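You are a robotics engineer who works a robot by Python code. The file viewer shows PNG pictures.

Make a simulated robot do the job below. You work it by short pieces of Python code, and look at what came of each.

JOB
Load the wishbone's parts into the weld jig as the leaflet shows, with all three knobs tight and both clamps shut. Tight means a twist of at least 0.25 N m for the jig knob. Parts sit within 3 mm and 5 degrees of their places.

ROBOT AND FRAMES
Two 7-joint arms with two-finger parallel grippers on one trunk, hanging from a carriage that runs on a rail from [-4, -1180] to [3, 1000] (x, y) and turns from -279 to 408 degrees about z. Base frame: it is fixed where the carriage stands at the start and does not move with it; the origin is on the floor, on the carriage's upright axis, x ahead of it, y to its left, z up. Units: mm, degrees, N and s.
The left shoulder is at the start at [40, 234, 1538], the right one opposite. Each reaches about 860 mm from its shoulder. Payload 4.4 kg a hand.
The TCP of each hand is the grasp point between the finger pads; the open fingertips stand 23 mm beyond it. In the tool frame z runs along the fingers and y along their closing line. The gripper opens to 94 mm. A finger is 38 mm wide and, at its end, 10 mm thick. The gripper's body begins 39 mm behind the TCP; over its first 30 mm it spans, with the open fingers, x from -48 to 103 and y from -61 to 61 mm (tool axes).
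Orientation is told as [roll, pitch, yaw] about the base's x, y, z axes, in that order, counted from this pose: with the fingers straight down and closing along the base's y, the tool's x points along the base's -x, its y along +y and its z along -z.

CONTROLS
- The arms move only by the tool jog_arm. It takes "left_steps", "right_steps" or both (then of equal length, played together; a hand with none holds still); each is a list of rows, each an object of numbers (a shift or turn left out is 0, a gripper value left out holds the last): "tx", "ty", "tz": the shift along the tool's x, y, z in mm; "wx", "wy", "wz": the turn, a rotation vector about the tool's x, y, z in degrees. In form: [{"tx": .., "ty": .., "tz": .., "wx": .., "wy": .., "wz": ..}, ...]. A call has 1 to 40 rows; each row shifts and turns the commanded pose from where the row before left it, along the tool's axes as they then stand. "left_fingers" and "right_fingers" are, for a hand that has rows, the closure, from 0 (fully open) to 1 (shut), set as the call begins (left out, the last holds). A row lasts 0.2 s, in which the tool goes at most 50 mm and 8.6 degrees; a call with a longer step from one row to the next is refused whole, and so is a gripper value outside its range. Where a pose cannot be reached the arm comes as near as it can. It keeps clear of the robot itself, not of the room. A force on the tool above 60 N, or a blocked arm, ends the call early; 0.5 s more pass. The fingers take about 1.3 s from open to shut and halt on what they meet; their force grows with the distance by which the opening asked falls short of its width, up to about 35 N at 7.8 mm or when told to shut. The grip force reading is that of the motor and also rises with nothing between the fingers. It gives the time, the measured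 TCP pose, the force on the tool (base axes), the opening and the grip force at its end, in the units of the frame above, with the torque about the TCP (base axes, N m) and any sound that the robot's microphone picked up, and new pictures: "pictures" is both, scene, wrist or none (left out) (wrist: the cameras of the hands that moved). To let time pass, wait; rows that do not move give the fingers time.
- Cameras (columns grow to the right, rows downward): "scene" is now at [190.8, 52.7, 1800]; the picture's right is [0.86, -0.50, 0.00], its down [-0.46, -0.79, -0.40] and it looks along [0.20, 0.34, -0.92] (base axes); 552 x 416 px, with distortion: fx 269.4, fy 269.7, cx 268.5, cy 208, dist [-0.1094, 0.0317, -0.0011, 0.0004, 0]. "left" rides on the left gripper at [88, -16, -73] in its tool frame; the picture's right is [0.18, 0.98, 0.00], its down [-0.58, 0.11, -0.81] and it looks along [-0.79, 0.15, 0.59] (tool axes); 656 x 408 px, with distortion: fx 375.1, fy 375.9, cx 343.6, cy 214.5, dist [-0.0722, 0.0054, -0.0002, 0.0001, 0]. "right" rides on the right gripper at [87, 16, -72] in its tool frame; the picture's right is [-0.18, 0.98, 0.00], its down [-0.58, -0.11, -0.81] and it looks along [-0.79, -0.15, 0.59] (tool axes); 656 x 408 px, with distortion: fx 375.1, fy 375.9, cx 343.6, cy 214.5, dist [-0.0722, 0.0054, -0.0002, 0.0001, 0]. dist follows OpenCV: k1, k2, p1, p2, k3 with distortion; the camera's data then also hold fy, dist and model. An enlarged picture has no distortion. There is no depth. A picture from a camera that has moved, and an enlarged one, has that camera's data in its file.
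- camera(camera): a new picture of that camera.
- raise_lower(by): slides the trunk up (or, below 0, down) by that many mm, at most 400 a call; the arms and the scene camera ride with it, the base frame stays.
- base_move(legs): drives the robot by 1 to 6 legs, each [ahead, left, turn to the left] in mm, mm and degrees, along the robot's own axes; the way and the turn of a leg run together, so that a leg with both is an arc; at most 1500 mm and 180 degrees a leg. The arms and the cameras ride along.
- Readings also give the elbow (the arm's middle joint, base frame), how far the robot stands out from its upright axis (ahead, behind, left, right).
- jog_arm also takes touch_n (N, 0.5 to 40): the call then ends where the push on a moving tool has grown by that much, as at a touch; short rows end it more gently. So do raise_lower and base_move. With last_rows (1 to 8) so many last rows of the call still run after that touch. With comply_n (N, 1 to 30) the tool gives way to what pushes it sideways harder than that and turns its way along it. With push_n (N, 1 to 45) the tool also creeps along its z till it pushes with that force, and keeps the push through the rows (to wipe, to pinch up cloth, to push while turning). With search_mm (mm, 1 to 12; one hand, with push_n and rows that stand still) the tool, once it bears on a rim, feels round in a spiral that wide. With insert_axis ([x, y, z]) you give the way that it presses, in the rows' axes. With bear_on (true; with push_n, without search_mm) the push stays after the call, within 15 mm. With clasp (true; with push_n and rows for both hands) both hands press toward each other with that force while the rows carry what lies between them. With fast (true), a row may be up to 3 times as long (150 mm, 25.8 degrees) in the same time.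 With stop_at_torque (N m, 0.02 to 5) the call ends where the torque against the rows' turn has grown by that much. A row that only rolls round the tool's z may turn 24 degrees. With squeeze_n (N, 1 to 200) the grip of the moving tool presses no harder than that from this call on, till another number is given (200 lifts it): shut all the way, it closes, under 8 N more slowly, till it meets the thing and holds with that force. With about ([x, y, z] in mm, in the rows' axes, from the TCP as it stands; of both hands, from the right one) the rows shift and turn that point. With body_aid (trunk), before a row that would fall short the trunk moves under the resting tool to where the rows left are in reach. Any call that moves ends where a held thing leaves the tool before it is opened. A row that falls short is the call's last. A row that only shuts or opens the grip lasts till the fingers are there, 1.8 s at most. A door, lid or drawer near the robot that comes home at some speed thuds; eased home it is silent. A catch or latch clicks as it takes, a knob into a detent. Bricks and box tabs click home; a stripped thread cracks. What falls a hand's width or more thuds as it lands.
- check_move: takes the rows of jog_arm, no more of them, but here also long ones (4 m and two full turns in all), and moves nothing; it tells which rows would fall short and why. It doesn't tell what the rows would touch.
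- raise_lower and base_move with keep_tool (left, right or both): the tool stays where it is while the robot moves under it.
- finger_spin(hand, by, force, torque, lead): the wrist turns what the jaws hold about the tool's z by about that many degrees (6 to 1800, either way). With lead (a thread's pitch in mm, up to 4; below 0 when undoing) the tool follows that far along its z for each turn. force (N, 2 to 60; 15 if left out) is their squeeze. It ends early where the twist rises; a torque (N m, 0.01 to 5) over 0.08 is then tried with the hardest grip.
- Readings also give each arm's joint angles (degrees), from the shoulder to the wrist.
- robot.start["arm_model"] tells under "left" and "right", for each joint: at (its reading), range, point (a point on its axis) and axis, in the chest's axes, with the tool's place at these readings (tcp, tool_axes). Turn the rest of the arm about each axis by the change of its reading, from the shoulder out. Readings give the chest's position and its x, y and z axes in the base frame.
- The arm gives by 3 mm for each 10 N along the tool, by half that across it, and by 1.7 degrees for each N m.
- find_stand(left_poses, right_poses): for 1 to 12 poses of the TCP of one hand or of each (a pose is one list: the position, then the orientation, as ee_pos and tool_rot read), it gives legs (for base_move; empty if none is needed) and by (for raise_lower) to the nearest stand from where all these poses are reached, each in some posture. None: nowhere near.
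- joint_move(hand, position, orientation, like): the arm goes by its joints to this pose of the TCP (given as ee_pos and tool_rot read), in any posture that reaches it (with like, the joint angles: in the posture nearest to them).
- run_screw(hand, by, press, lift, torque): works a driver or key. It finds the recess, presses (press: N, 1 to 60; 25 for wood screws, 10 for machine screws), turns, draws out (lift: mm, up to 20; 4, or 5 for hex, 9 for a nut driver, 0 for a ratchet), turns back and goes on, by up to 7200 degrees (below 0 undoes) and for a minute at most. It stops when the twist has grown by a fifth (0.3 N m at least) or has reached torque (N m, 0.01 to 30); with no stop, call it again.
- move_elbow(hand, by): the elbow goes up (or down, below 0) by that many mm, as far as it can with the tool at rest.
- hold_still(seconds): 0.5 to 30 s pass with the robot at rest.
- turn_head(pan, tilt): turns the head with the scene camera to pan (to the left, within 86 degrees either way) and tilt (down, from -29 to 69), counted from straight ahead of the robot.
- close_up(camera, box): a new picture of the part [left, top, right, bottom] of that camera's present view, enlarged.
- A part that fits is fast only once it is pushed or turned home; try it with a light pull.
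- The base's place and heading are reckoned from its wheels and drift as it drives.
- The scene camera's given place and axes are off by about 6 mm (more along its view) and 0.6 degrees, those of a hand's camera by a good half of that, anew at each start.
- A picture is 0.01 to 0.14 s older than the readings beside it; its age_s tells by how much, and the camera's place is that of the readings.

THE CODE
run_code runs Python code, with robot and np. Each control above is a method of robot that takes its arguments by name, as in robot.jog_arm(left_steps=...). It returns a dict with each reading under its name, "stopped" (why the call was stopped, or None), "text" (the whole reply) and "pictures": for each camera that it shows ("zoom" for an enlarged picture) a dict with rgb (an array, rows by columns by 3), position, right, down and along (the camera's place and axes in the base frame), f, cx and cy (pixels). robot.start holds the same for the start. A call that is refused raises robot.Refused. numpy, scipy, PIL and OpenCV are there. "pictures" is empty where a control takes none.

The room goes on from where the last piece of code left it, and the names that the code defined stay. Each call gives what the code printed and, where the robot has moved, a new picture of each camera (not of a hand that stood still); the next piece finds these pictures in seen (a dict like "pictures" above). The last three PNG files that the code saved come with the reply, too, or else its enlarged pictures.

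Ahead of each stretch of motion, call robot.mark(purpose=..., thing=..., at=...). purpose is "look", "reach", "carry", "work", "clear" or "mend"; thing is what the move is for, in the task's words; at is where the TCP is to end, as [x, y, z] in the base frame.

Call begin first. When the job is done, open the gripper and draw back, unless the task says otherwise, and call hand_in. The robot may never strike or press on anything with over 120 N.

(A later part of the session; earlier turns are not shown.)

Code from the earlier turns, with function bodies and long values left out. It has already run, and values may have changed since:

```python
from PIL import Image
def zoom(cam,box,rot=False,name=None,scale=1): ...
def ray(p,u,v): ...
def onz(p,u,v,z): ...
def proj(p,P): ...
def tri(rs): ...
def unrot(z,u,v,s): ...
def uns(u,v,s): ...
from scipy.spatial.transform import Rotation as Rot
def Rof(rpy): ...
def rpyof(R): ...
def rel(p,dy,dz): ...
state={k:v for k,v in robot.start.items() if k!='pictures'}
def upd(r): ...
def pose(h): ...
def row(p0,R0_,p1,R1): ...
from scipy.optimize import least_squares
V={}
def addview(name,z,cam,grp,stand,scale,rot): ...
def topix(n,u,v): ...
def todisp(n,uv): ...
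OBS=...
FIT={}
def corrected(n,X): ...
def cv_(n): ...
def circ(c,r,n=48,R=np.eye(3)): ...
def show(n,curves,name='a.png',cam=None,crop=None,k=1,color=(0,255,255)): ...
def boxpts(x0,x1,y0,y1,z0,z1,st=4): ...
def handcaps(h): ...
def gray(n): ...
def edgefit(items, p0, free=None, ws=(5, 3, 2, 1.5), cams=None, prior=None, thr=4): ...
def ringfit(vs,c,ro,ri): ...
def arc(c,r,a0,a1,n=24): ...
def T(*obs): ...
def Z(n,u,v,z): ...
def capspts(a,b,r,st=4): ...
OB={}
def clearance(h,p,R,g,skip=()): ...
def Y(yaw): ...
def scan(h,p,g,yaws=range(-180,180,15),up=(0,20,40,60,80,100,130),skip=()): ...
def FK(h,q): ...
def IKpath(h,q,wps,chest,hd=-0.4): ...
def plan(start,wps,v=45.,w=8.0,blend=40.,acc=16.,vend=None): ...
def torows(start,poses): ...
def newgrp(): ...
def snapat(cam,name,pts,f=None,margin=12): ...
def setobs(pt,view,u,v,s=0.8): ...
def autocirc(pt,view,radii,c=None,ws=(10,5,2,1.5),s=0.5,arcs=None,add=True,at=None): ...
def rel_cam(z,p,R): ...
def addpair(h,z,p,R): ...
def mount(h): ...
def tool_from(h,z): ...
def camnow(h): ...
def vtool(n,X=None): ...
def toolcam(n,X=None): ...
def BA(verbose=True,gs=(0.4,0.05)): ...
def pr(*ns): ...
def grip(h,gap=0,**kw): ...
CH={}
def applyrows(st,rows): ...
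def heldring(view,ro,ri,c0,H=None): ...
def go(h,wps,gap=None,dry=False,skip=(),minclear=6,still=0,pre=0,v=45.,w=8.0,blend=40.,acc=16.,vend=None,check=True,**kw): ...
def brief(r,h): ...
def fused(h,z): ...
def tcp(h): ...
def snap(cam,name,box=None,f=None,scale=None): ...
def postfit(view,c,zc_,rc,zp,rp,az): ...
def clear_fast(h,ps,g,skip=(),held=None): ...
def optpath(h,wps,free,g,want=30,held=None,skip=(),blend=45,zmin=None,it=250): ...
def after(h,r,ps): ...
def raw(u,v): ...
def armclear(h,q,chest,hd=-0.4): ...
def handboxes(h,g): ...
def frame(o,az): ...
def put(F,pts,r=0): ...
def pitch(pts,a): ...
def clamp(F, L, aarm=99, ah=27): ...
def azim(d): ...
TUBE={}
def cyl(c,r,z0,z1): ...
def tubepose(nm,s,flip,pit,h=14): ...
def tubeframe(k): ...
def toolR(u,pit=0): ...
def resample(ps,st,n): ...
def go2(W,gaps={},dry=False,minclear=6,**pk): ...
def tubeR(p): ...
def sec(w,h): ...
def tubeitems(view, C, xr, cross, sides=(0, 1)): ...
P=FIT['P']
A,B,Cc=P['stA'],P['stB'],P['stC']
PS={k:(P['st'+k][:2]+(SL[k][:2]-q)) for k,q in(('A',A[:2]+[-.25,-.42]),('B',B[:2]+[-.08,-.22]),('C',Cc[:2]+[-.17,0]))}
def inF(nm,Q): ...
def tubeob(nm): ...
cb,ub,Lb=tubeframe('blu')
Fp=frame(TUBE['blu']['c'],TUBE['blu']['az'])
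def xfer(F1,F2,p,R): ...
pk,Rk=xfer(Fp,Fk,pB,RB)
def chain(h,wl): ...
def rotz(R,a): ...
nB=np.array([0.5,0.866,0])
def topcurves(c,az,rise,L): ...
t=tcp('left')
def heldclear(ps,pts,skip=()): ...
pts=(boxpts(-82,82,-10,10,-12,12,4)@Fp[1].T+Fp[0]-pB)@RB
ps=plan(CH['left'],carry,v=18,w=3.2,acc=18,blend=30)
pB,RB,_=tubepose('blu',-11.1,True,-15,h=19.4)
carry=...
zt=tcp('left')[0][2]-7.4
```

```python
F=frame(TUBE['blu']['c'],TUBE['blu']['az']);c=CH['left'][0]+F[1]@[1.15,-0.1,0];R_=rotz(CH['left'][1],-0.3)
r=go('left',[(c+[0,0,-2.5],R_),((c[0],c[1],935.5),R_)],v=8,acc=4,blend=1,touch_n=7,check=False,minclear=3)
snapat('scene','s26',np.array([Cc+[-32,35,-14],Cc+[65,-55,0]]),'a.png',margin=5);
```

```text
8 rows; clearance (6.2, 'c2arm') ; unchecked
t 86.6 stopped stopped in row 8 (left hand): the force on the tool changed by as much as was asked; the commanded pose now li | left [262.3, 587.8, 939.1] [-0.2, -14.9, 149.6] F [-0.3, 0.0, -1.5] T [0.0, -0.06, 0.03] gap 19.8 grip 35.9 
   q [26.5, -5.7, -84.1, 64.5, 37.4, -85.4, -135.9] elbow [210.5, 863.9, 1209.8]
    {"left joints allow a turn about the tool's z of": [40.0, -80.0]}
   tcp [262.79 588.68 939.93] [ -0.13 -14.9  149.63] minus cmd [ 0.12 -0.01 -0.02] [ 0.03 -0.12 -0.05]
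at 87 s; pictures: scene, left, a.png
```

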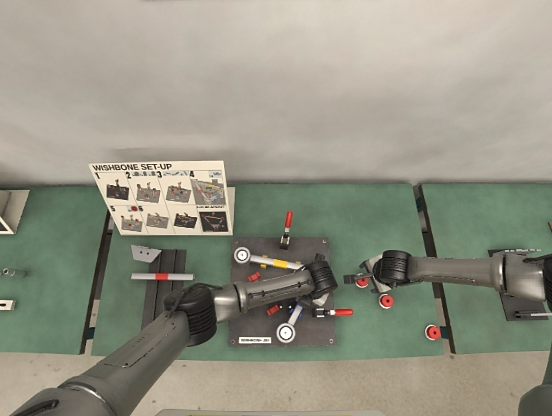

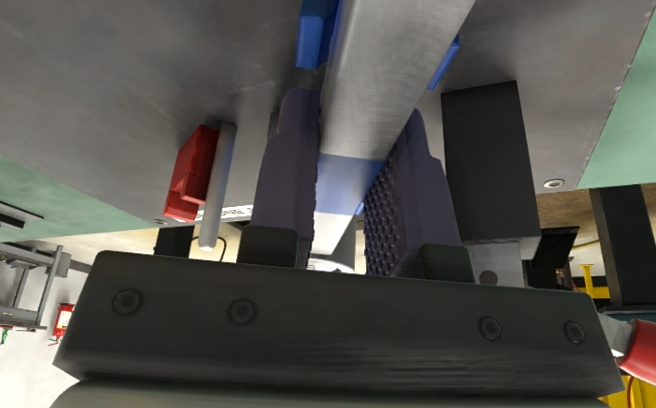

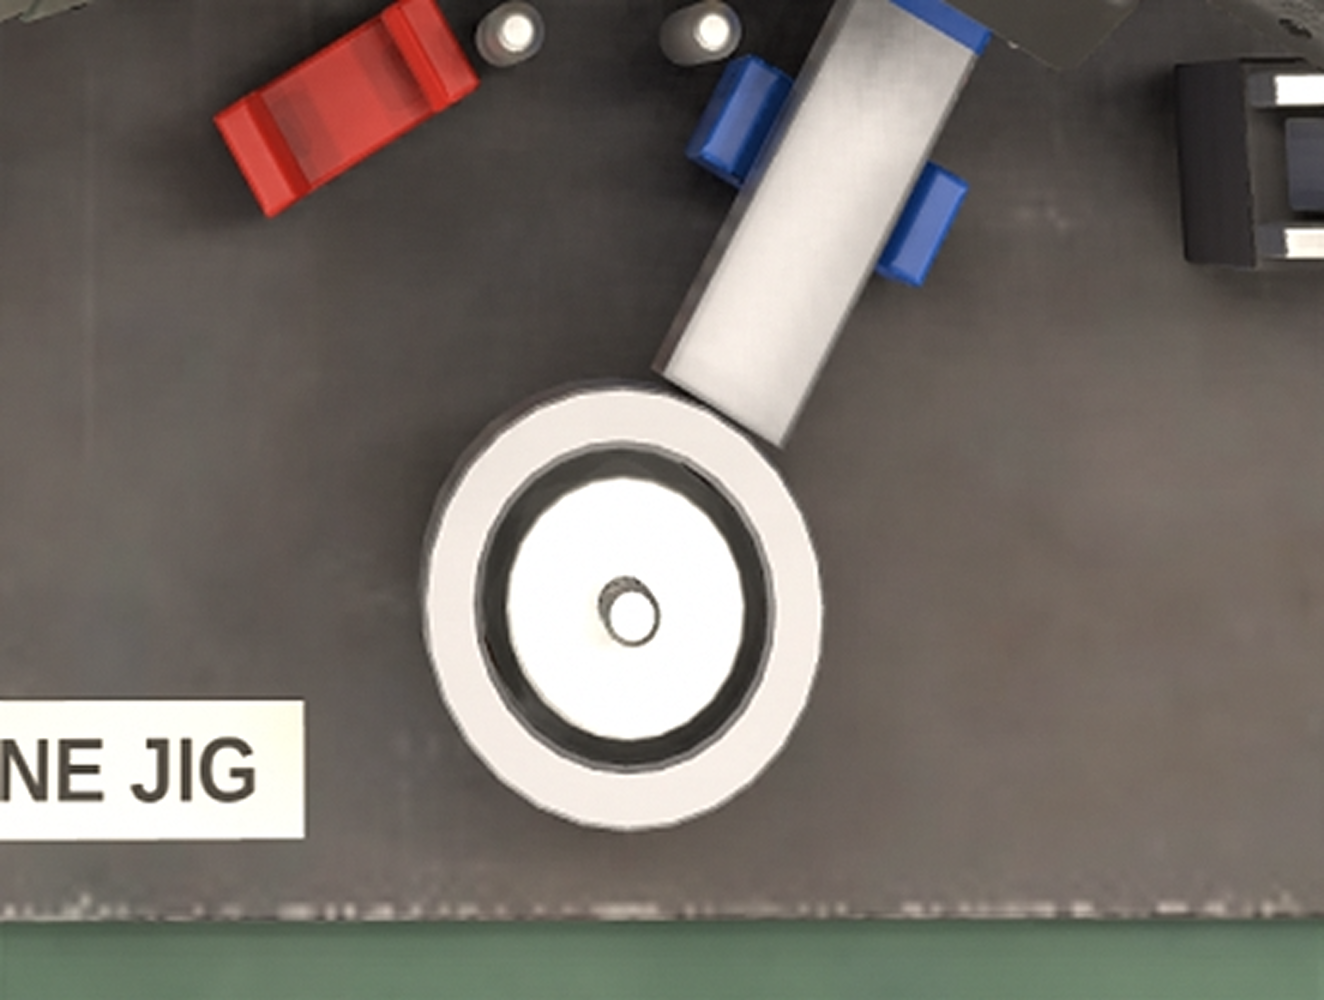

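```python
print('blue end',inF('blu',[Z('s26',667,375,931.5),Z('s26',782,448,931.5)]))
robot.mark(purpose='clear',thing='blue tube',at=[263,588,939])
r=grip('left',36);tubeob('blu')
cr_,ur,Lr=tubeframe('red');ur[2]=0;Rr_=toolR(ur);pk=cr_+[0,0,1.8]
c=CH['left'][0];R_=CH['left'][1]
wps=[(c+[3,-1,42],R_),(c+nB*45+[8,-4,75],R_),(np.array([300,850,1025.]),rotz(Y(-150),0)@Rot.from_euler('y',4,degrees=True).as_matrix()),(pk+[-3,-15,90],Rr_),(pk+[0,0,50],Rr_)]
ps=plan(CH['left'],wps,v=18,w=3.2,acc=18,blend=25);print(clear_fast('left',ps,36).round(0));print(rpyof(wps[2][1]))
robot.mark(purpose='reach',thing='red tube',at=pk.round(0).tolist())
r=go('left',wps,vend=8,blend=25,acc=13,minclear=5)
snap('left','l27',[200,0,490,290])
show('l27',topcurves(cr_,azim(ur),0,Lr),'a.png',k=.7)
```

```text
blue end [[82.04 -8.66 12.  ]
 [82.41  9.83 12.  ]]
t 87.3 stopped None | left [262.2, 587.6, 939.1] [-0.2, -14.9, 149.6] F [0.1, -0.3, -0.6] T [-0.01, -0.01, -0.02] gap 35.6 grip 0.0 
   q [26.5, -5.7, -84.1, 64.5, 37.4, -85.4, -135.9] elbow [209.8, 863.2, 1208.2]
    {'left_mean force': [0.01, -0.21, -0.4], 'right_mean force': [0.11, -0.02, 0.02], "left joints allow a turn about the tool's z of": [40.0, -80.0]}
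[  7.  12.  15.  24.  38.  48.  36.  27.  24.  27.  32.  42.  54.  69.  73.  72.  72.  72.  70.  67.  65.  65.  66.  69.  73.  77.  82.  87.  92.  96. 100.
 106. 112. 119. 127. 135. 143. 153. 162. 172. 182. 193. 200. 207. 210. 210. 211.]
[   0.    4. -150.]
23 rows; clearance (7.0, 'tblu') ; every row is in reach
t 92.4 stopped None | left [328.0, 1058.3, 944.5] [0.0, 0.0, -90.3] F [-0.1, -0.6, 0.6] T [-0.01, 0.01, 0.0] gap 35.6 grip 0.0 
   q [-0.4, 45.5, -36.8, 92.3, 38.3, -66.2, -60.5] elbow [66.0, 1185.8, 1259.3]
    {"left joints allow a turn about the tool's z of": [130.0, -250.0]}
   tcp [ 328.27 1058.99  944.84] [  0.01   0.01 -90.29] minus cmd [ 0.1   0.3  -2.85] [ 0.01 -0.01 -0.1 ]
at 92 s; pictures: scene, left, a.png
```

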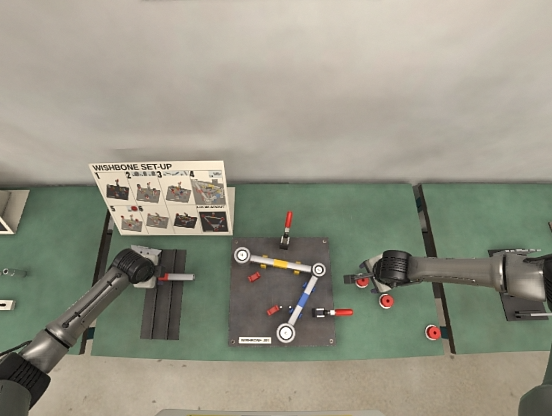

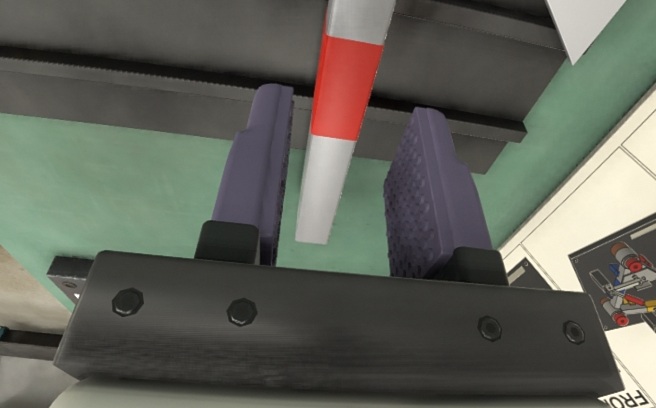

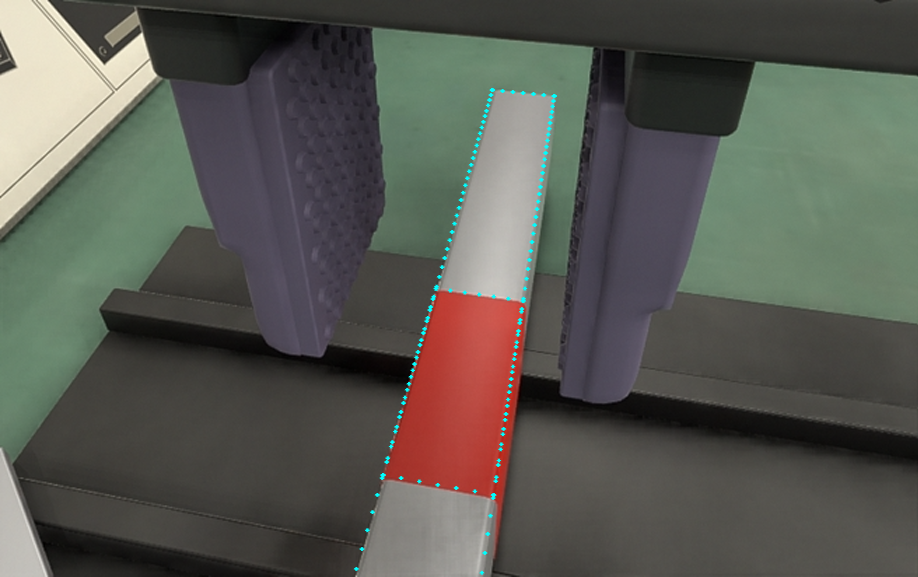

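```python
CH['left']=(CH['left'][0]+[0,0,-.6],CH['left'][1])
r=go('left',[(pk+[0,0,0.3],Rr_)],v=22,acc=12,vend=6,check=False)
r=grip('left')
snap('left','l28',[200,0,490,290])
t=tcp('left');off=t[1].T@(cr_-t[0]);print('tube top centre in tool',off.round(2))
show('l28',topcurves(cr_,azim(ur),0,Lr),'b.png',k=.5)
assert 19<state['left_finger_gap']<20.6
pR,RR,_=tubepose('red',0,True,0,h=12+off[2]);pR=pR-RR@[off[0],0,0];print(pR,rpyof(RR))
carry=[(CH['left'][0]+[0,0,75],Rr_),(np.array([285,860,1012.]),rotz(Rr_,-35)),(pR+[-3,8,72],RR),(pR+[0,0,48],RR)]
pts=boxpts(-107,107,-10,10,off[2],off[2]+24,4)
ps=plan(CH['left'],carry,v=18,w=3.2,acc=18,blend=30);print(clear_fast('left',ps,20).round(0));hc=heldclear(ps,pts);print(hc);assert hc[:-2].min()>12
robot.mark(purpose='carry',thing='red tube',at=pR.round(0).tolist())
r=go('left',carry,v=42,acc=12,vend=6,blend=30)
snapat('scene','s29',np.array([Cc+[-32,75,-14],Cc+[65,-35,0]]),'a.png',margin=5)
snap('left','l29',[200,0,490,290]);
```

```text
5 rows; clearance (141.3, 'leaflet') ; unchecked
t 93.9 stopped None | left [328.5, 1058.0, 897.3] [0.0, -0.1, -90.3] F [-0.8, -0.4, 0.1] T [0.02, -0.01, 0.0] gap 35.6 grip 0.0 
   q [1.3, 40.8, -38.8, 82.1, 37.1, -60.6, -64.1] elbow [76.6, 1160.9, 1242.3]
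    {"left joints allow a turn about the tool's z of": [170.0, -260.0]}
   tcp [ 328.2 1057.8  897.9] [ -0.01  -0.07 -90.29] minus cmd [ 0.03 -0.88 -0.09] [-0.07  0.01 -0.11]
t 94.8 stopped None | left [328.5, 1058.1, 897.3] [0.0, -0.1, -90.3] F [0.3, 0.5, 0.3] T [0.0, 0.01, -0.01] gap 19.7 grip 35.1 
   q [1.3, 40.8, -38.8, 82.1, 37.1, -60.6, -64.1] elbow [76.6, 1160.9, 1242.3]
    {'left_mean force': [-0.01, 0.05, -0.13], 'right_mean force': [-0.02, -0.18, -0.14], "left joints allow a turn about the tool's z of": [170.0, -260.0]}
tube top centre in tool [ 0.77 -0.07  1.98]
[274.72317026 716.63954573 933.48264811] [   0.            0.         -150.12038408]
[204. 206. 210. 211. 207. 198. 186. 174. 161. 148. 135. 123. 113. 105.  99.  94.  87.  79.  73.  70.  69.  66.  67.  63.  51.  44.]
[150. 150. 150. 147. 141. 132. 121. 113. 108. 105. 104.  98.  94.  94.  96.  92.  83.  75.  69.  61.  48.  37.  32.  29.  18.   7.]
16 rows; clearance (44.5, 'pins') ; every row is in reach
t 98.5 stopped None | left [273.4, 717.1, 983.7] [0.2, -0.1, -150.3] F [0.1, 0.1, -2.5] T [-0.02, 0.02, 0.0] gap 19.7 grip 35.0 
   q [14.4, 17.6, -69.3, 99.2, 19.6, -87.8, -81.6] elbow [144.0, 1014.1, 1184.9]
    {"left joints allow a turn about the tool's z of": [150.0, -150.0]}
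   tcp [273.92 717.22 983.25] [   0.18   -0.06 -150.28] minus cmd [-0.8   0.58  1.77] [-0.18 -0.03 -0.16]
at 98 s; pictures: scene, left, b.png, a.png
```

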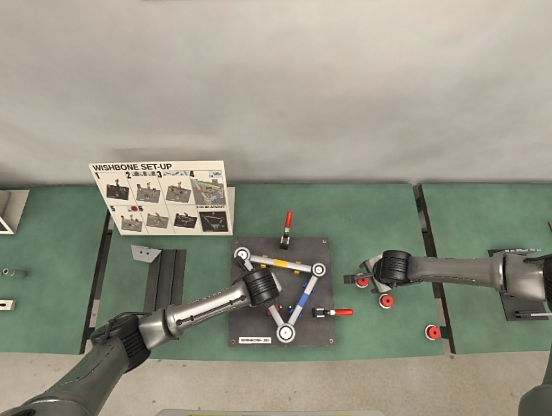

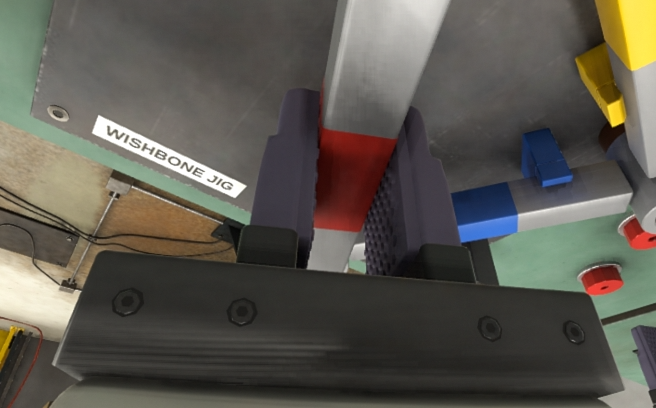

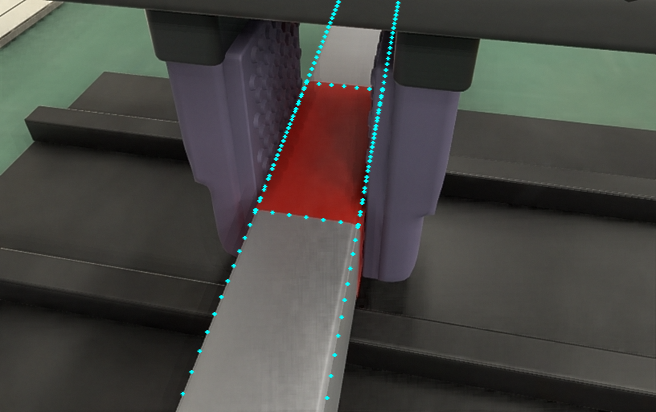

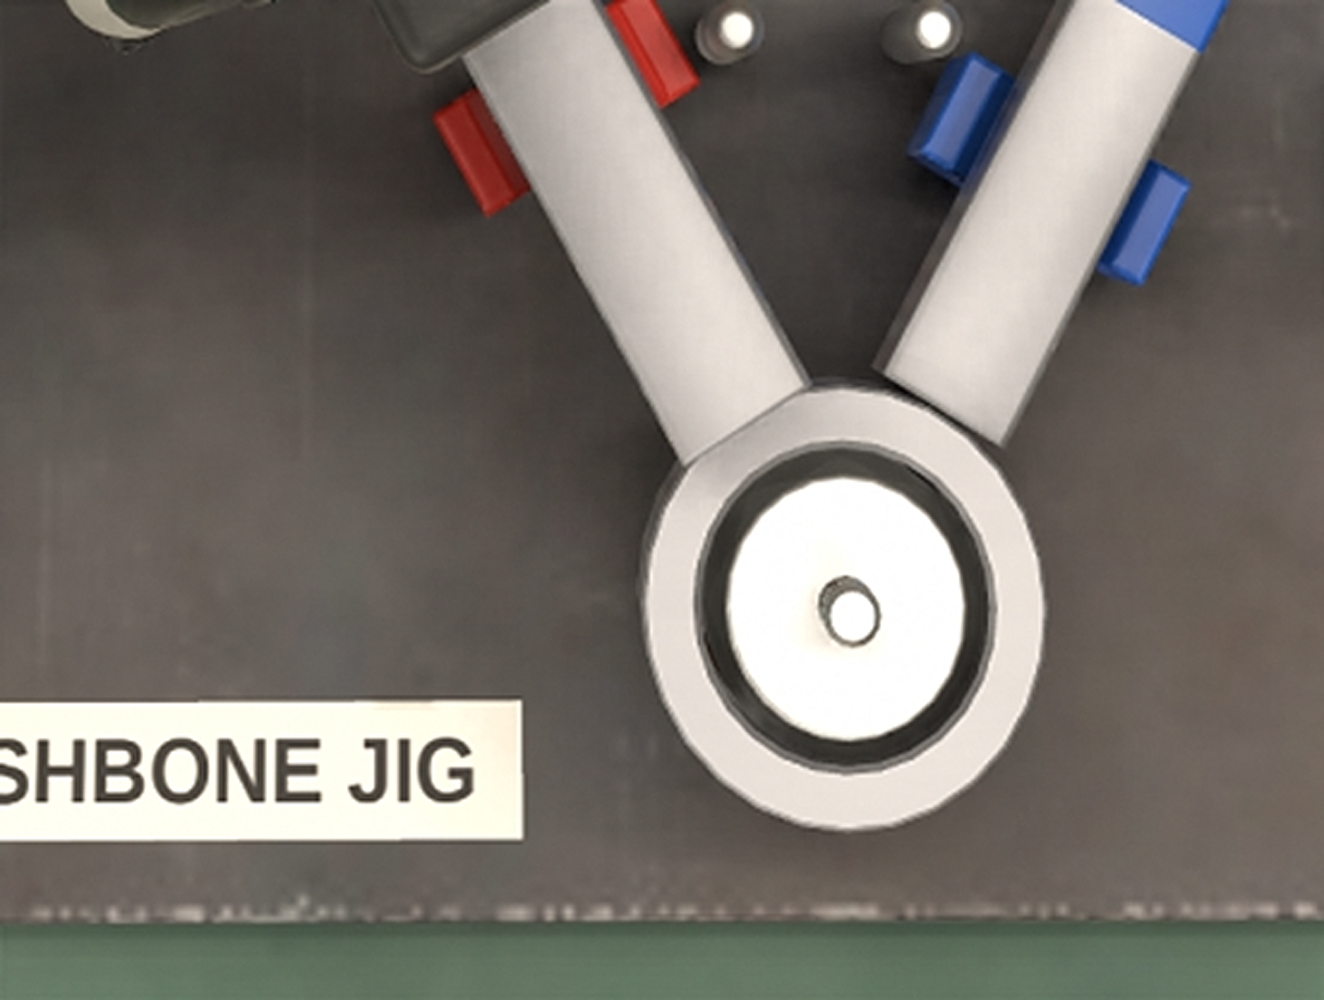

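```python
zt=tcp('left')[0][2]-2
print('ends',inF('red',[Z('s29',684,465,zt),Z('s29',803,389,zt),Z('s29',812,380,zt-24)]),'half L',TUBE['red']['L']/2,'half gap',TUBE['red']['gap']/2)
print('long edges',inF('red',[Z('s29',465,54,zt),Z('s29',594,0,zt),Z('s29',604,0,zt-24)]))
print('stud',inF('red',[Z('s29',852,616,Cc[2]),Cc]),'sleeves',inF('red',[np.r_[PS['C'],0],np.r_[PS['A'],0],A]))
print('cradle ears',inF('red',[Z('s29',432,120,919),Z('s29',486,215,919),Z('s29',698,85,919)]))
print('tcp',inF('red',tcp('left')[0]),'cmd',inF('red',CH['left'][0]))
snapat('left','l29a',[P['bNL']],margin=40);autocirc('bNL','l29a',[5.85],ws=(10,5,2),s=1.5)
snapat('left','l29b',[P['k2']],margin=40);autocirc('k2','l29b',[4.3],ws=(8,4,2),s=2.5)
snapat('scene','s29b',np.array([A+[30,35,-14],A+[-65,-55,0]]),'a.png',margin=5);
```

```text
ends [[107.07  -9.94  61.7 ]
 [107.11   8.38  61.7 ]
 [108.13  10.56  37.7 ]] half L 107.0855063517204 half gap 108.10775443292025
long edges [[48.69 -9.38 61.7 ]
 [51.51  9.18 61.7 ]
 [51.93 10.9  37.7 ]]
stud [[136.37   0.1   30.6 ]
 [136.11  -0.    30.55]] sleeves [[ 135.75   -0.03 -919.5 ]
 [-133.9    -0.09 -919.5 ]
 [-134.11   -0.     43.4 ]]
cradle ears [[ 53.03 -18.1   -0.5 ]
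 [ 68.01 -17.71  -0.5 ]
 [ 68.4   17.7   -0.5 ]]
tcp [[ 1.18 -0.9  63.75]] cmd [[ 1.03 -0.59 63.62]]
bNL l29a shift [-0.18  1.24  0.5 ] r [5.86] res 0.22 50
k2 l29b shift [-0.29 -0.04  0.27] r [4.16] res 0.4 49
at 98 s; pictures: a.png
```

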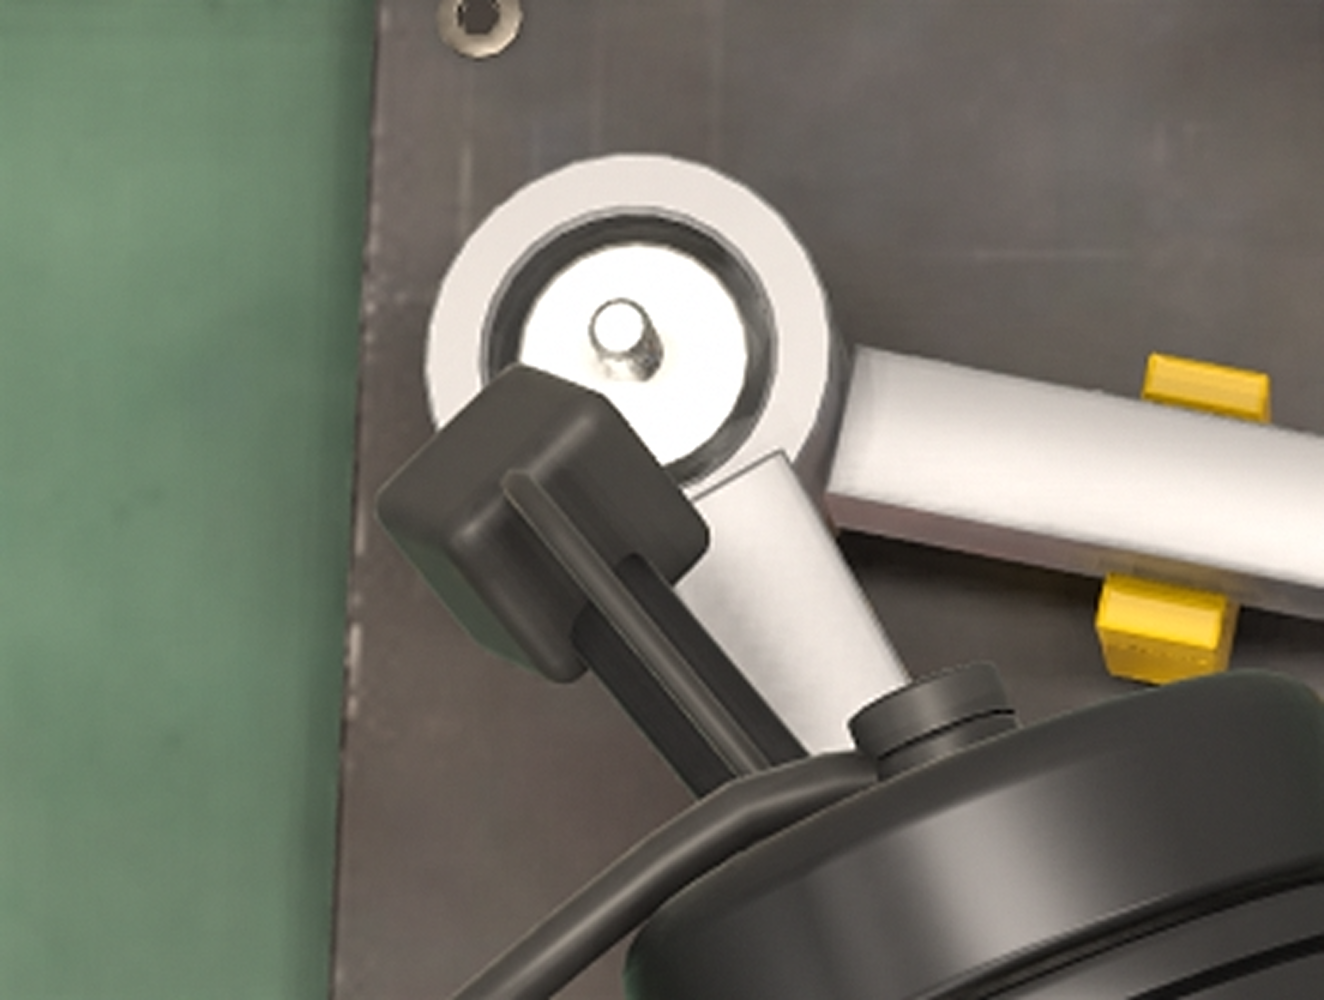

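```python
e=inF('red',[Z('s29b',783,452,zt),Z('s29b',911,677,zt),Z('s29b',619,325,A[2])]);print(e)
assert abs(e[0][0]-(e[2][0]+134.11)+107.1)<0.8
F=frame(TUBE['red']['c'],TUBE['red']['az']);c=CH['left'][0]+F[1]@[0,0.3,0];R_=rotz(CH['left'][1],0.15)
r=go('left',[(c+[0,0,-3],R_),((c[0],c[1],930.5),R_)],v=8,acc=4,blend=1,touch_n=7,check=False,minclear=3)
snapat('scene','s30',np.array([Cc+[-32,75,-14],Cc+[65,-35,0]]));show('s30',[],'a.png',k=.6)
```

```text
[[-106.03    9.97   61.7 ]
 [ -74.7    10.31   61.7 ]
 [-134.05    0.35   43.4 ]]
Traceback (most recent call last):
  File "code76", line 2, in <module>
    assert abs(e[0][0]-(e[2][0]+134.11)+107.1)<0.8
           ^^^^^^^^^^^^^^^^^^^^^^^^^^^^^^^^^^^^^^^
AssertionError
at 98 s; pictures: none, as the robot has not moved
```

```python
F=frame(TUBE['red']['c'],TUBE['red']['az']);c=CH['left'][0]+F[1]@[-0.5,0.3,0];R_=rotz(CH['left'][1],0.2)
r=go('left',[(c+[0,0,-3],R_),((c[0],c[1],930.5),R_)],v=8,acc=4,blend=1,touch_n=7,check=False,minclear=3)
snapat('scene','s30',np.array([Cc+[-32,75,-14],Cc+[65,-35,0]]));show('s30',[],'a.png',k=.6)
```

```text
9 rows; clearance (32.4, 'crred') ; unchecked
t 101.4 stopped stopped in row 9 (left hand): the force on the tool changed by as much as was asked; the commanded pose now li | left [275.1, 716.7, 934.0] [-0.1, -0.1, -150.2] F [-2.2, 3.0, -1.2] T [0.02, 0.0, 0.02] gap 19.7 grip 34.7 
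   q [13.9, 15.6, -70.3, 89.4, 18.6, -79.9, -83.2] elbow [142.6, 1002.3, 1183.5]
    {"left joints allow a turn about the tool's z of": [140.0, -150.0]}
   tcp [275.31 717.21 933.62] [  -0.06   -0.05 -150.19] minus cmd [0.52 0.2  0.03] [ 0.1   0.09 -0.21]
at 101 s; pictures: scene, left, a.png
```

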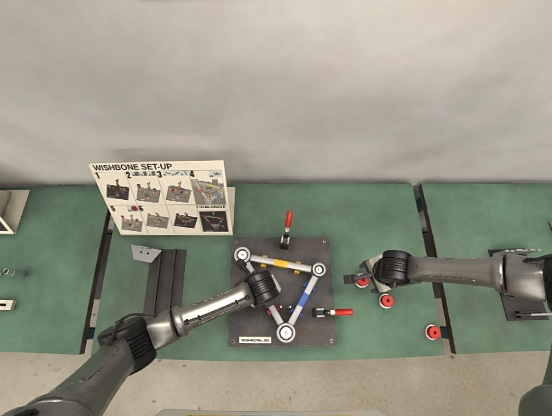

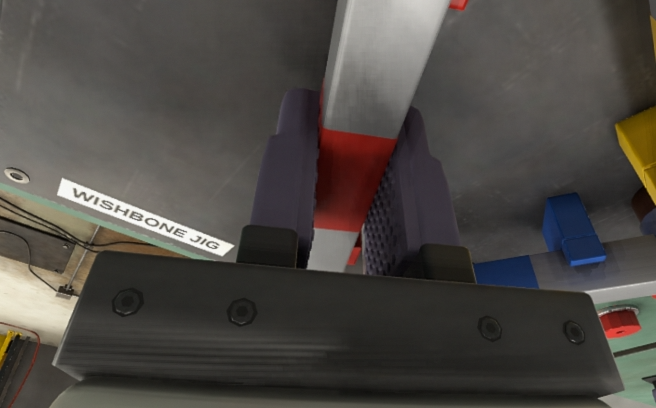

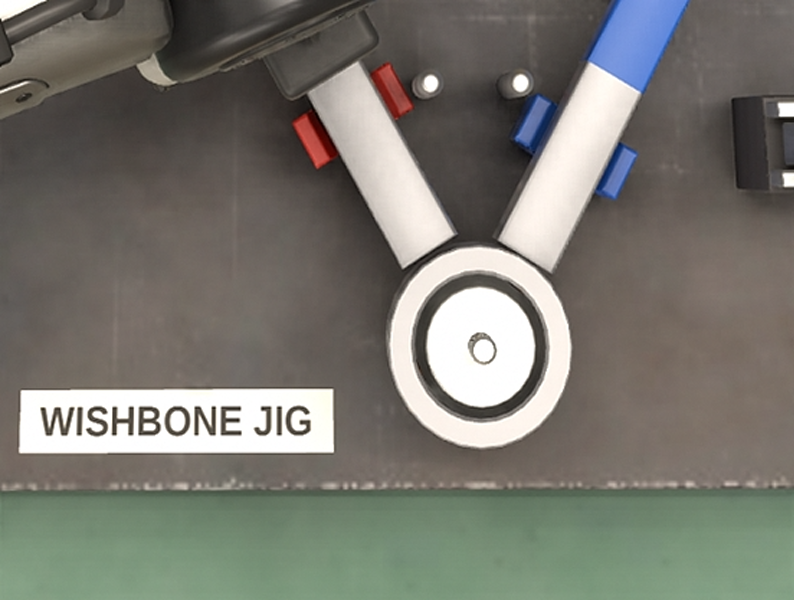

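```python
robot.mark(purpose='clear',thing='red tube',at=[275,717,934])
r=grip('left',32);tubeob('red')
for k,a,b in(('tab3',(448,230),(466,47)),('tab4',(849,343),(769,108)),('tab5',(447,339),(464,137)),('tab6',(843,455),(762,205))):
    OBS[k]=[('gL1',*a,1.2),('l2a',*b,1.2)]
setobs('tab3','s2f',368,72,1);setobs('tab4','s2f',471,88,1)
BA(gs=(0.6,0.08));P=FIT['P']
pts=np.array([P[k] for k in('gc1','gc2','gc3','gc4','gh1','gh2')]);m=pts.mean(0);n=np.linalg.svd(pts-m)[2][2];n*=np.sign(n[2])
ey=P['gc1']-P['gc2'];ey-=n*(ey@n);ey/=np.linalg.norm(ey);RG=np.stack([np.cross(ey,n),ey,n],1);oG=(P['gh1']+P['gh2'])/2
print('normal',n.round(3),'tilt',np.degrees(np.arccos(n[2])).round(2),'origin',oG.round(1))
for k in('gc1','gc2','gc3','gc4','gh1','gh2','tab1','tab2','tab3','tab4','tab5','tab6'): print(k,((P[k]-oG)@RG).round(1))
pr('pinL','pinR')
for k in('gh1','gh2'):
    p,e,_=edgefit([(v,lambda p:circ(p[:3],p[3],R=RG)) for v in('gL1','l2a')],list(P[k])+[4.7],ws=(3,2));print(k,((p[:3]-oG)@RG).round(2),p[3].round(2),e)
```

```text
t 102.2 stopped None | left [276.4, 714.4, 933.8] [-0.1, -0.1, -150.2] F [0.1, -0.8, -0.1] T [-0.02, 0.02, 0.0] gap 31.8 grip 0.1 
   q [14.0, 15.5, -70.3, 89.2, 18.7, -79.9, -83.2] elbow [145.5, 1000.2, 1182.4]
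    {'left_mean force': [-0.87, 1.57, 0.06], 'right_mean force': [-0.01, -0.12, -0.24], "left joints allow a turn about the tool's z of": [140.0, -150.0]}
cost 44.4 725 {'scene': array([ 1.03,  2.59, -1.61,  0.1 , -0.41,  0.07]), 'left': array([-0.25, -0.46,  2.9 ,  0.01, -0.09, -0.02]), 'right': array([ 1.16,  0.76, -8.66,  0.09, -0.08,  0.44])} [-0.81 -1.55  0.04] [ 26.3  21.7  39.5 -48.3  18.4  23.2   1. ]
big [] tool 0.8
normal [-0.036  0.114  0.993] tilt 6.86 origin [ 414.1 1144.5  868.8]
gc1 [20.2 64.3 -0.7]
gc2 [ 20.2 -64.1  -0.8]
gc3 [-29.6  35.8  -0.8]
gc4 [-29.9 -35.5  -0.5]
gh1 [-0.  14.   0.1]
gh2 [  0.  -14.   -0.1]
tab1 [16.5 21.7 17.5]
tab2 [ 16.5 -21.7  17.7]
tab3 [19.6 21.6 17.7]
tab4 [ 19.8 -21.8  17.5]
tab5 [15.2 21.4  2.7]
tab6 [ 16.4 -21.9   0.5]
pinL [232.2 663.4 943.7] [0.4 0.6 0.9]
pinR [232.1 635.1 943.1] [0.3 0.3 0.9]
gh1 [ 0.24 14.17 -0.77] 4.5 0.18214332188986684
gh2 [  0.22 -13.92  -0.72] 4.51 0.23635604777022395
at 102 s; pictures: scene, left
```

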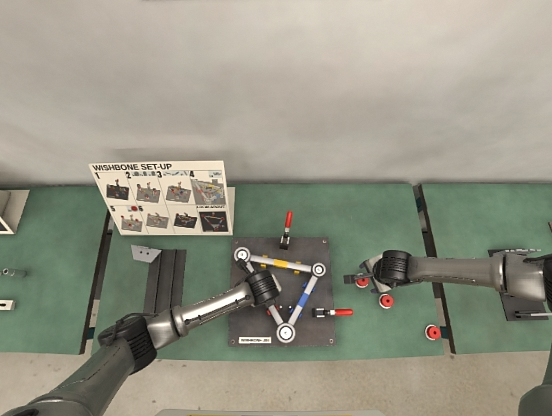

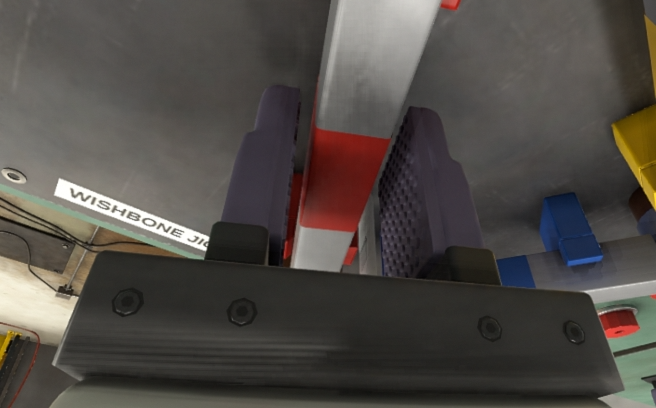

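```python
oG=oG+RG@[0.1,0.05,-0.3]
RGk=np.stack([RG[:,1],RG[:,0],-RG[:,2]],1);print(np.linalg.det(RGk),rpyof(RGk).round(1))
pk=oG+RG@[18.1,0,25.5]
pm=(P['pinL']+P['pinR'])/2;d=P['pinL']-P['pinR'];print('pins',pm.round(2),azim(d))
RGp=Y(-90.1);pG=np.r_[pm[:2]+[18.1,0],935+25.5]
c=CH['left'][0];R_=CH['left'][1]
wps=[(c+[0,0,65],R_),(np.array([345,930,1005.]),Y(-120)),(pk-RGk[:,2]*75+[-10,-25,0],RGk),(pk-RGk[:,2]*38,RGk)]
chain('left',wps+[(pk,RGk),(pk+[0,0,70],RGk),(np.array([300,850,1020.]),RGp),(pG+[0,0,20],RGp),(pG,RGp)])
print([clearance('left',pG+[0,0,u],RGp,4,skip=('pins',)) for u in(0,20,50)])
robot.mark(purpose='reach',thing='gusset plate',at=pk.round(0).tolist())
r=go('left',wps,gap=26,vend=8,blend=30,acc=13,minclear=2.5)
snap('left','l31',[130,0,520,290])
def guscurves(o,R):
    cs=[o+circ([0,s,0],4.5,24)@R.T for s in(14,-14)]+[o+boxpts(16.1,20.1,-22,22,0,18,3)@R.T]
    Q=np.array([[20.1,64.2,0],[20.1,-64.2,0],[-29.8,-35.6,0],[-29.8,35.6,0],[20.1,64.2,0]])
    return cs+[o+np.linspace(a,b,25)@R.T for a,b in zip(Q[:-1],Q[1:])]
show('l31',guscurves(oG,RG),'a.png')
```

```text
1.0000000000000002 [   3.2   -6.1 -100.4]
pins [232.14 649.26 943.39] 89.7003293414732
every row is in reach
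[275. 717. 999.] [   0.   -0. -150.] [ 15.  18. -69. 102.  20. -90. -81.] [ 150. 1018. 1187.] (155, 'c2pad')
[ 345.  930. 1005.] [   0.    0. -120.] [ 10.  40. -49. 105.  33. -81. -72.] [ 118. 1153. 1243.] (204, 'slA_')
[ 418. 1128.  969.] [   3.   -6. -100.] [ 12.  47. -36.  77.  57. -63. -89.] [ 126. 1193. 1280.] (166, 'leaflet')
[ 430. 1149.  933.] [   3.   -6. -100.] [ 15.  43. -37.  63.  58. -59. -98.] [ 146. 1171. 1266.] (139, 'leaflet')
[ 431. 1144.  895.] [   3.   -6. -100.] [  18.   38.  -37.   53.   59.  -55. -104.] [ 163. 1144. 1251.] (116, 'leaflet')
[ 431. 1144.  965.] [   3.   -6. -100.] [ 14.  46. -36.  71.  58. -62. -93.] [ 138. 1188. 1279.] (153, 'leaflet')
[ 300.  850. 1020.] [  0.   0. -90.] [  4.  30. -48. 112.  23. -91. -38.] [  88. 1098. 1203.] (197, 'slA_')
[250. 649. 980.] [  0.   0. -90.] [  5.   5. -61.  93.   7. -92. -29.] [  91.  934. 1164.] (85, 'c2pad')
[250. 649. 960.] [  0.   0. -90.] [  5.   4. -61.  90.   6. -88. -29.] [  91.  932. 1164.] (74, 'c2pad')
[(14.9, 'tred'), (29.4, 'tred'), (49.8, 'c2pad')]
17 rows; clearance (5.6, 'tred') ; every row is in reach
t 106.0 stopped None | left [429.1, 1148.3, 934.9] [3.1, -6.4, -100.6] F [-0.5, -0.2, 0.3] T [0.0, 0.01, 0.02] gap 25.8 grip 0.0 
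   q [15.6, 43.1, -37.2, 63.3, 59.1, -58.9, -98.0] elbow [148.4, 1170.2, 1266.4]
    {"left joints allow a turn about the tool's z of": [80.0, -350.0]}
   tcp [ 428.94 1148.24  934.3 ] [   3.12   -6.33 -100.59] minus cmd [-0.77 -0.32  1.75] [-0.24  0.12 -0.21]
at 106 s; pictures: scene, left, a.png
```

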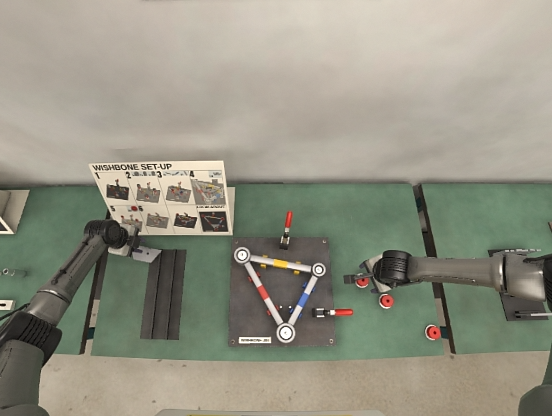

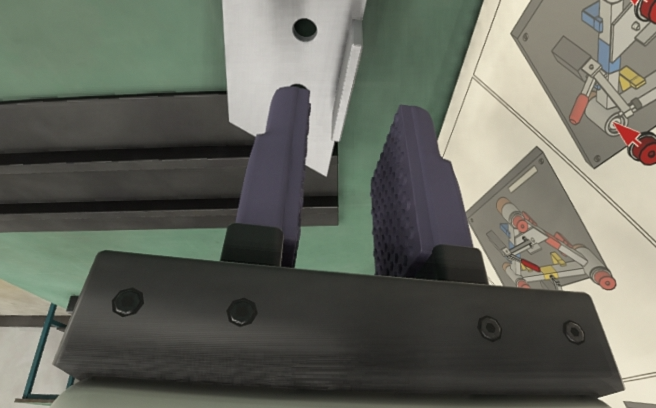

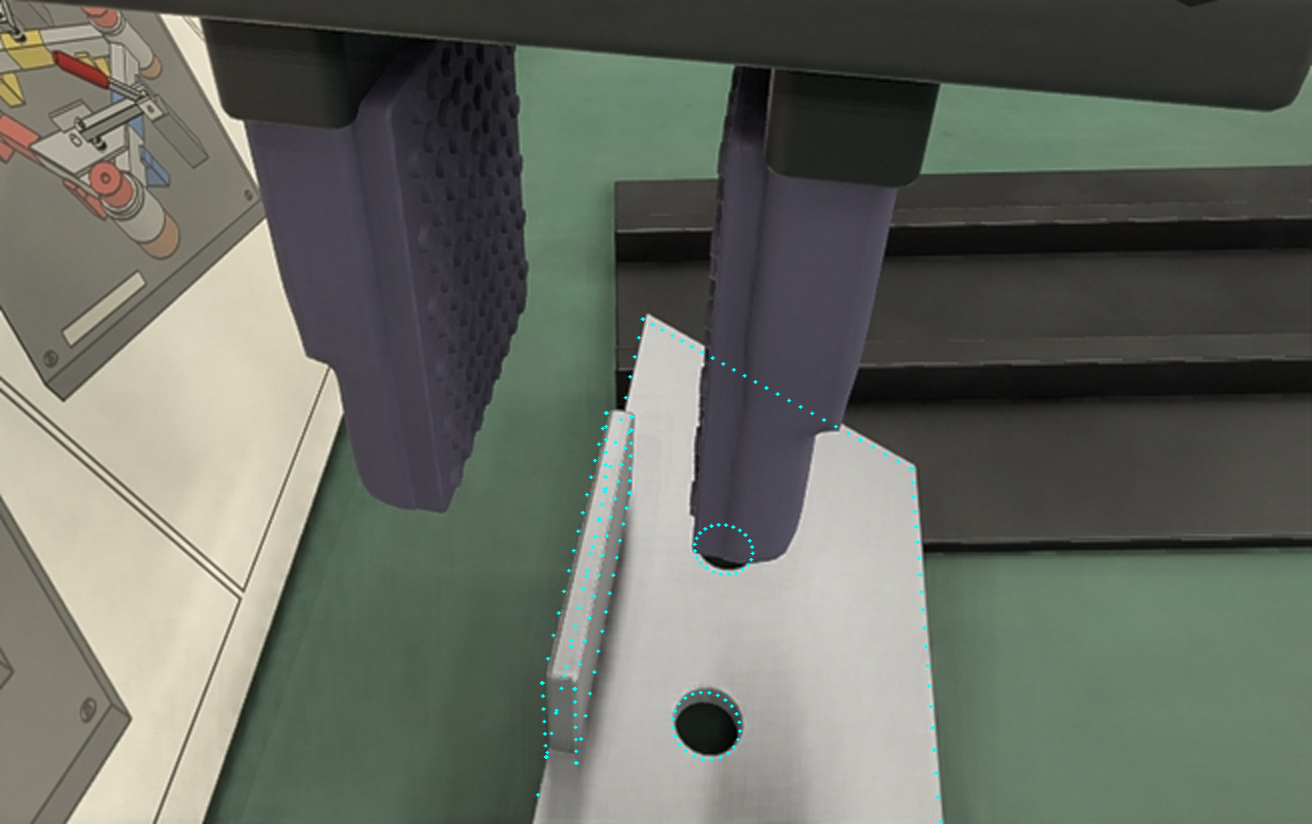

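```python
setobs('gh1','l31',708,722,1.5);setobs('gc2','l31',647,314,1.5);setobs('gc4','l31',915,466,1.5)
r=go('left',[(pk+RGk@[-0.5,-0.3,0],RGk)],v=10,acc=10,vend=5,check=False,touch_n=4)
r=grip('left')
snap('left','l32',[130,0,520,290])
show('l32',guscurves(oG,RG),'a.png')
```

```text
6 rows; clearance (40.6, 'leaflet') ; unchecked
t 108.2 stopped None | left [431.7, 1143.3, 895.3] [3.1, -6.3, -100.6] F [0.9, -0.4, -0.1] T [0.0, 0.06, 0.0] gap 25.8 grip 0.1 
   q [18.3, 37.3, -38.0, 51.5, 59.2, -54.7, -104.2] elbow [167.8, 1140.4, 1250.8]
    {"left joints allow a turn about the tool's z of": [70.0, -330.0]}
   tcp [ 431.97 1143.61  894.92] [   3.08   -6.26 -100.57] minus cmd [ 1.29 -0.19  0.06] [-0.17  0.14 -0.19]
t 108.9 stopped None | left [431.7, 1143.0, 895.1] [3.1, -6.3, -100.6] F [-0.3, 0.6, 0.2] T [-0.03, -0.01, -0.04] gap 3.7 grip 35.1 
   q [18.3, 37.3, -38.0, 51.5, 59.2, -54.6, -104.2] elbow [168.4, 1141.2, 1248.8]
    {'left_mean force': [-0.24, 0.06, -0.05], 'right_mean force': [-0.09, -0.04, 0.06], "left joints allow a turn about the tool's z of": [70.0, -330.0]}
at 109 s; pictures: scene, left, a.png
```

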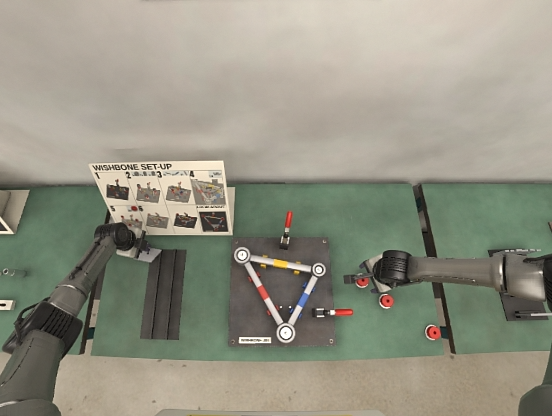

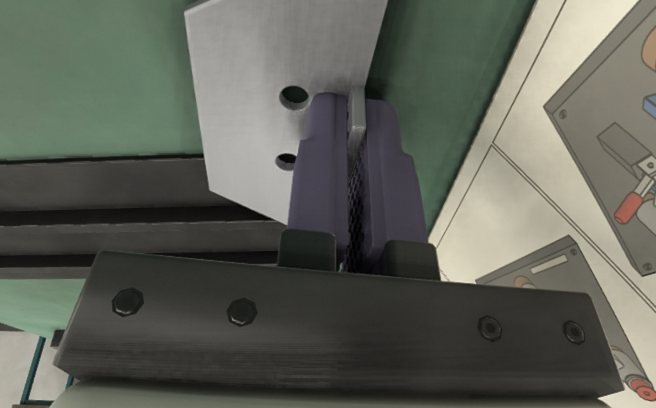

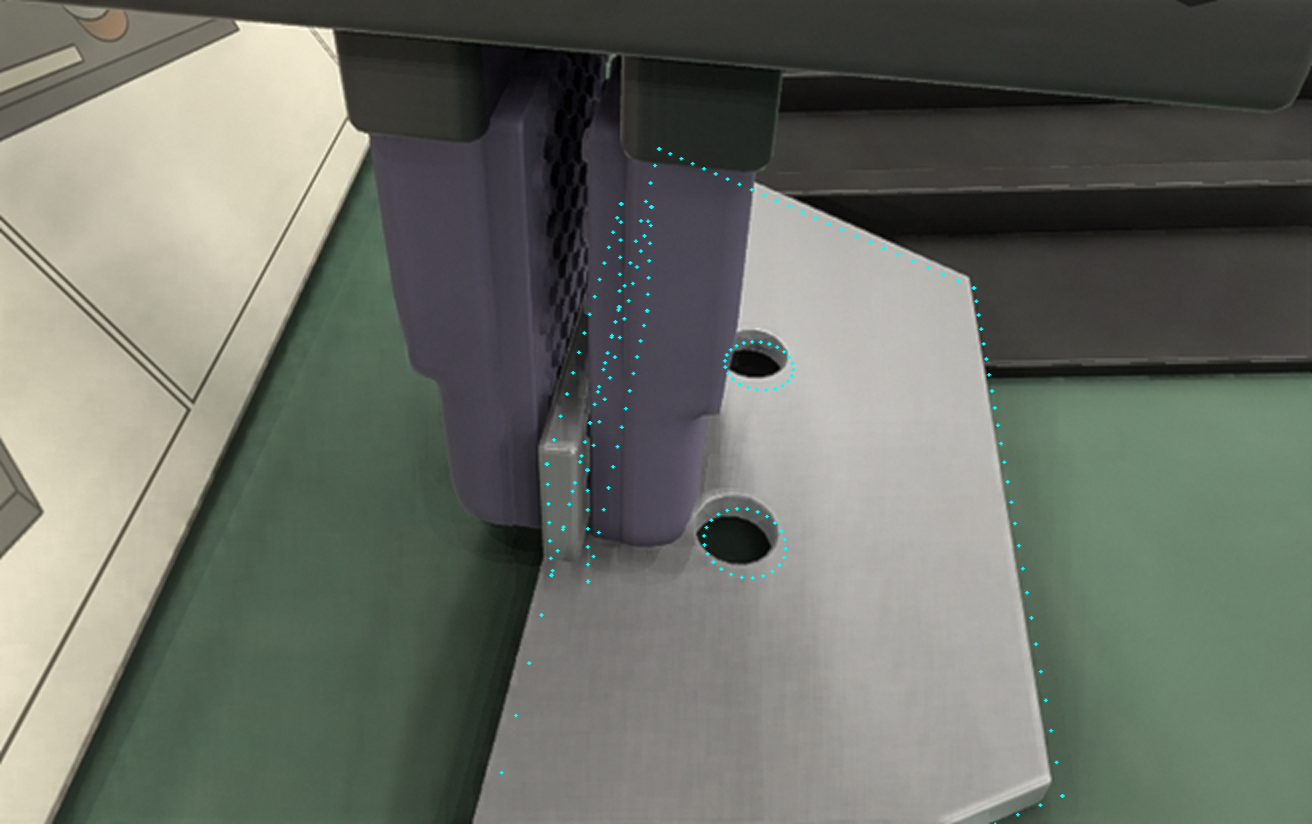

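```python
def gusfit(view,clicks,p0=(0,-18.1,25,0,0,0)):
    C=toolcam(view);base=np.array([[0,1,0],[1,0,0],[0,0,-1.]])   # gusset axes in tool
    MOD=dict(h1=[0,14,0],h2=[0,-14,0],c4=[-29.8,-35.6,0],c3=[-29.8,35.6,0],t1=[16.2,21.9,17.9],t3=[20,21.9,17.9])
    def Rg(p): return Rot.from_rotvec(p[3:],degrees=True).as_matrix()@base
    f=lambda p:np.r_[(proj(C,[p[:3]+Rg(p)@MOD[k] for k in clicks])-np.array([topix(view,*clicks[k]) for k in clicks])).ravel(),p[3:]*0.7,(p[1]+18.1)*1]
    s=least_squares(f,np.array(p0,float));print('in hand',s.x.round(2),np.abs(s.fun).max().round(2));return s.x[:3],Rg(s.x),C
o_,Rg_,C=gusfit('l32',dict(h1=(737,529),h2=(755,353),c4=(969,277),c3=(1050,776),t1=(578,447),t3=(541,444)))
pG=np.r_[pm[:2],935]-RGp@o_;print(pG)
carry=[(CH['left'][0]+[-3,0,70],RGk),(np.array([310,880,1020.]),RGp),(pG+[0,25,52],RGp),(pG+[0,0,40],RGp),(pG+[0,0,17],RGp)]
pts=np.concatenate(guscurves(o_,Rg_)[3:])+[0,0,3.5]
ps=plan(CH['left'],carry,v=18,w=3.2,acc=18,blend=30);print(clear_fast('left',ps,4).round(0));hc=heldclear(ps,pts);print(hc);assert hc[:-2].min()>12
robot.mark(purpose='carry',thing='gusset plate',at=pG.round(0).tolist())
r=go('left',carry,v=40,acc=11,vend=5,blend=30)
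snap('left','l33',[130,0,520,290],'a.png');snap('left','l33f',None,'b.png');
```

```text
in hand [ -0.4  -18.23  24.32  -0.15   0.47   0.25] 1.68
[250.36410104 649.62459894 959.31646902]
[ 55.  64.  74.  84.  93. 101. 109. 117. 125. 133. 141. 149. 157. 161. 147. 134. 122. 112. 103.  95.  88.  83.  79.  77.  74.  68.  63.  60.  60.  59.  53.
  46.  43.  36.  22.  10.]
[ 54.  61.  71.  81.  90.  99. 107. 116. 125. 133. 142. 147. 133. 119. 107.  96.  87.  80.  75.  73.  72.  73.  66.  61.  57.  56.  56.  55.  54.  43.  41.
  40.  39.  36.  25.  17.]
22 rows; clearance (10.5, 'pins') ; every row is in reach
t 113.6 stopped None | left [252.8, 649.5, 973.9] [0.0, 0.1, -90.1] F [-0.6, -0.2, -2.6] T [0.0, -0.04, 0.01] gap 3.6 grip 35.1 
   q [5.5, 4.8, -61.5, 91.9, 7.0, -90.4, -28.3] elbow [93.2, 934.1, 1166.0]
    {"left joints allow a turn about the tool's z of": [210.0, -80.0]}
   tcp [252.17 649.66 973.35] [ -0.01   0.13 -90.08] minus cmd [ 1.8   0.04 -2.96] [0.13 0.01 0.02]
at 114 s; pictures: scene, left, a.png, b.png
```

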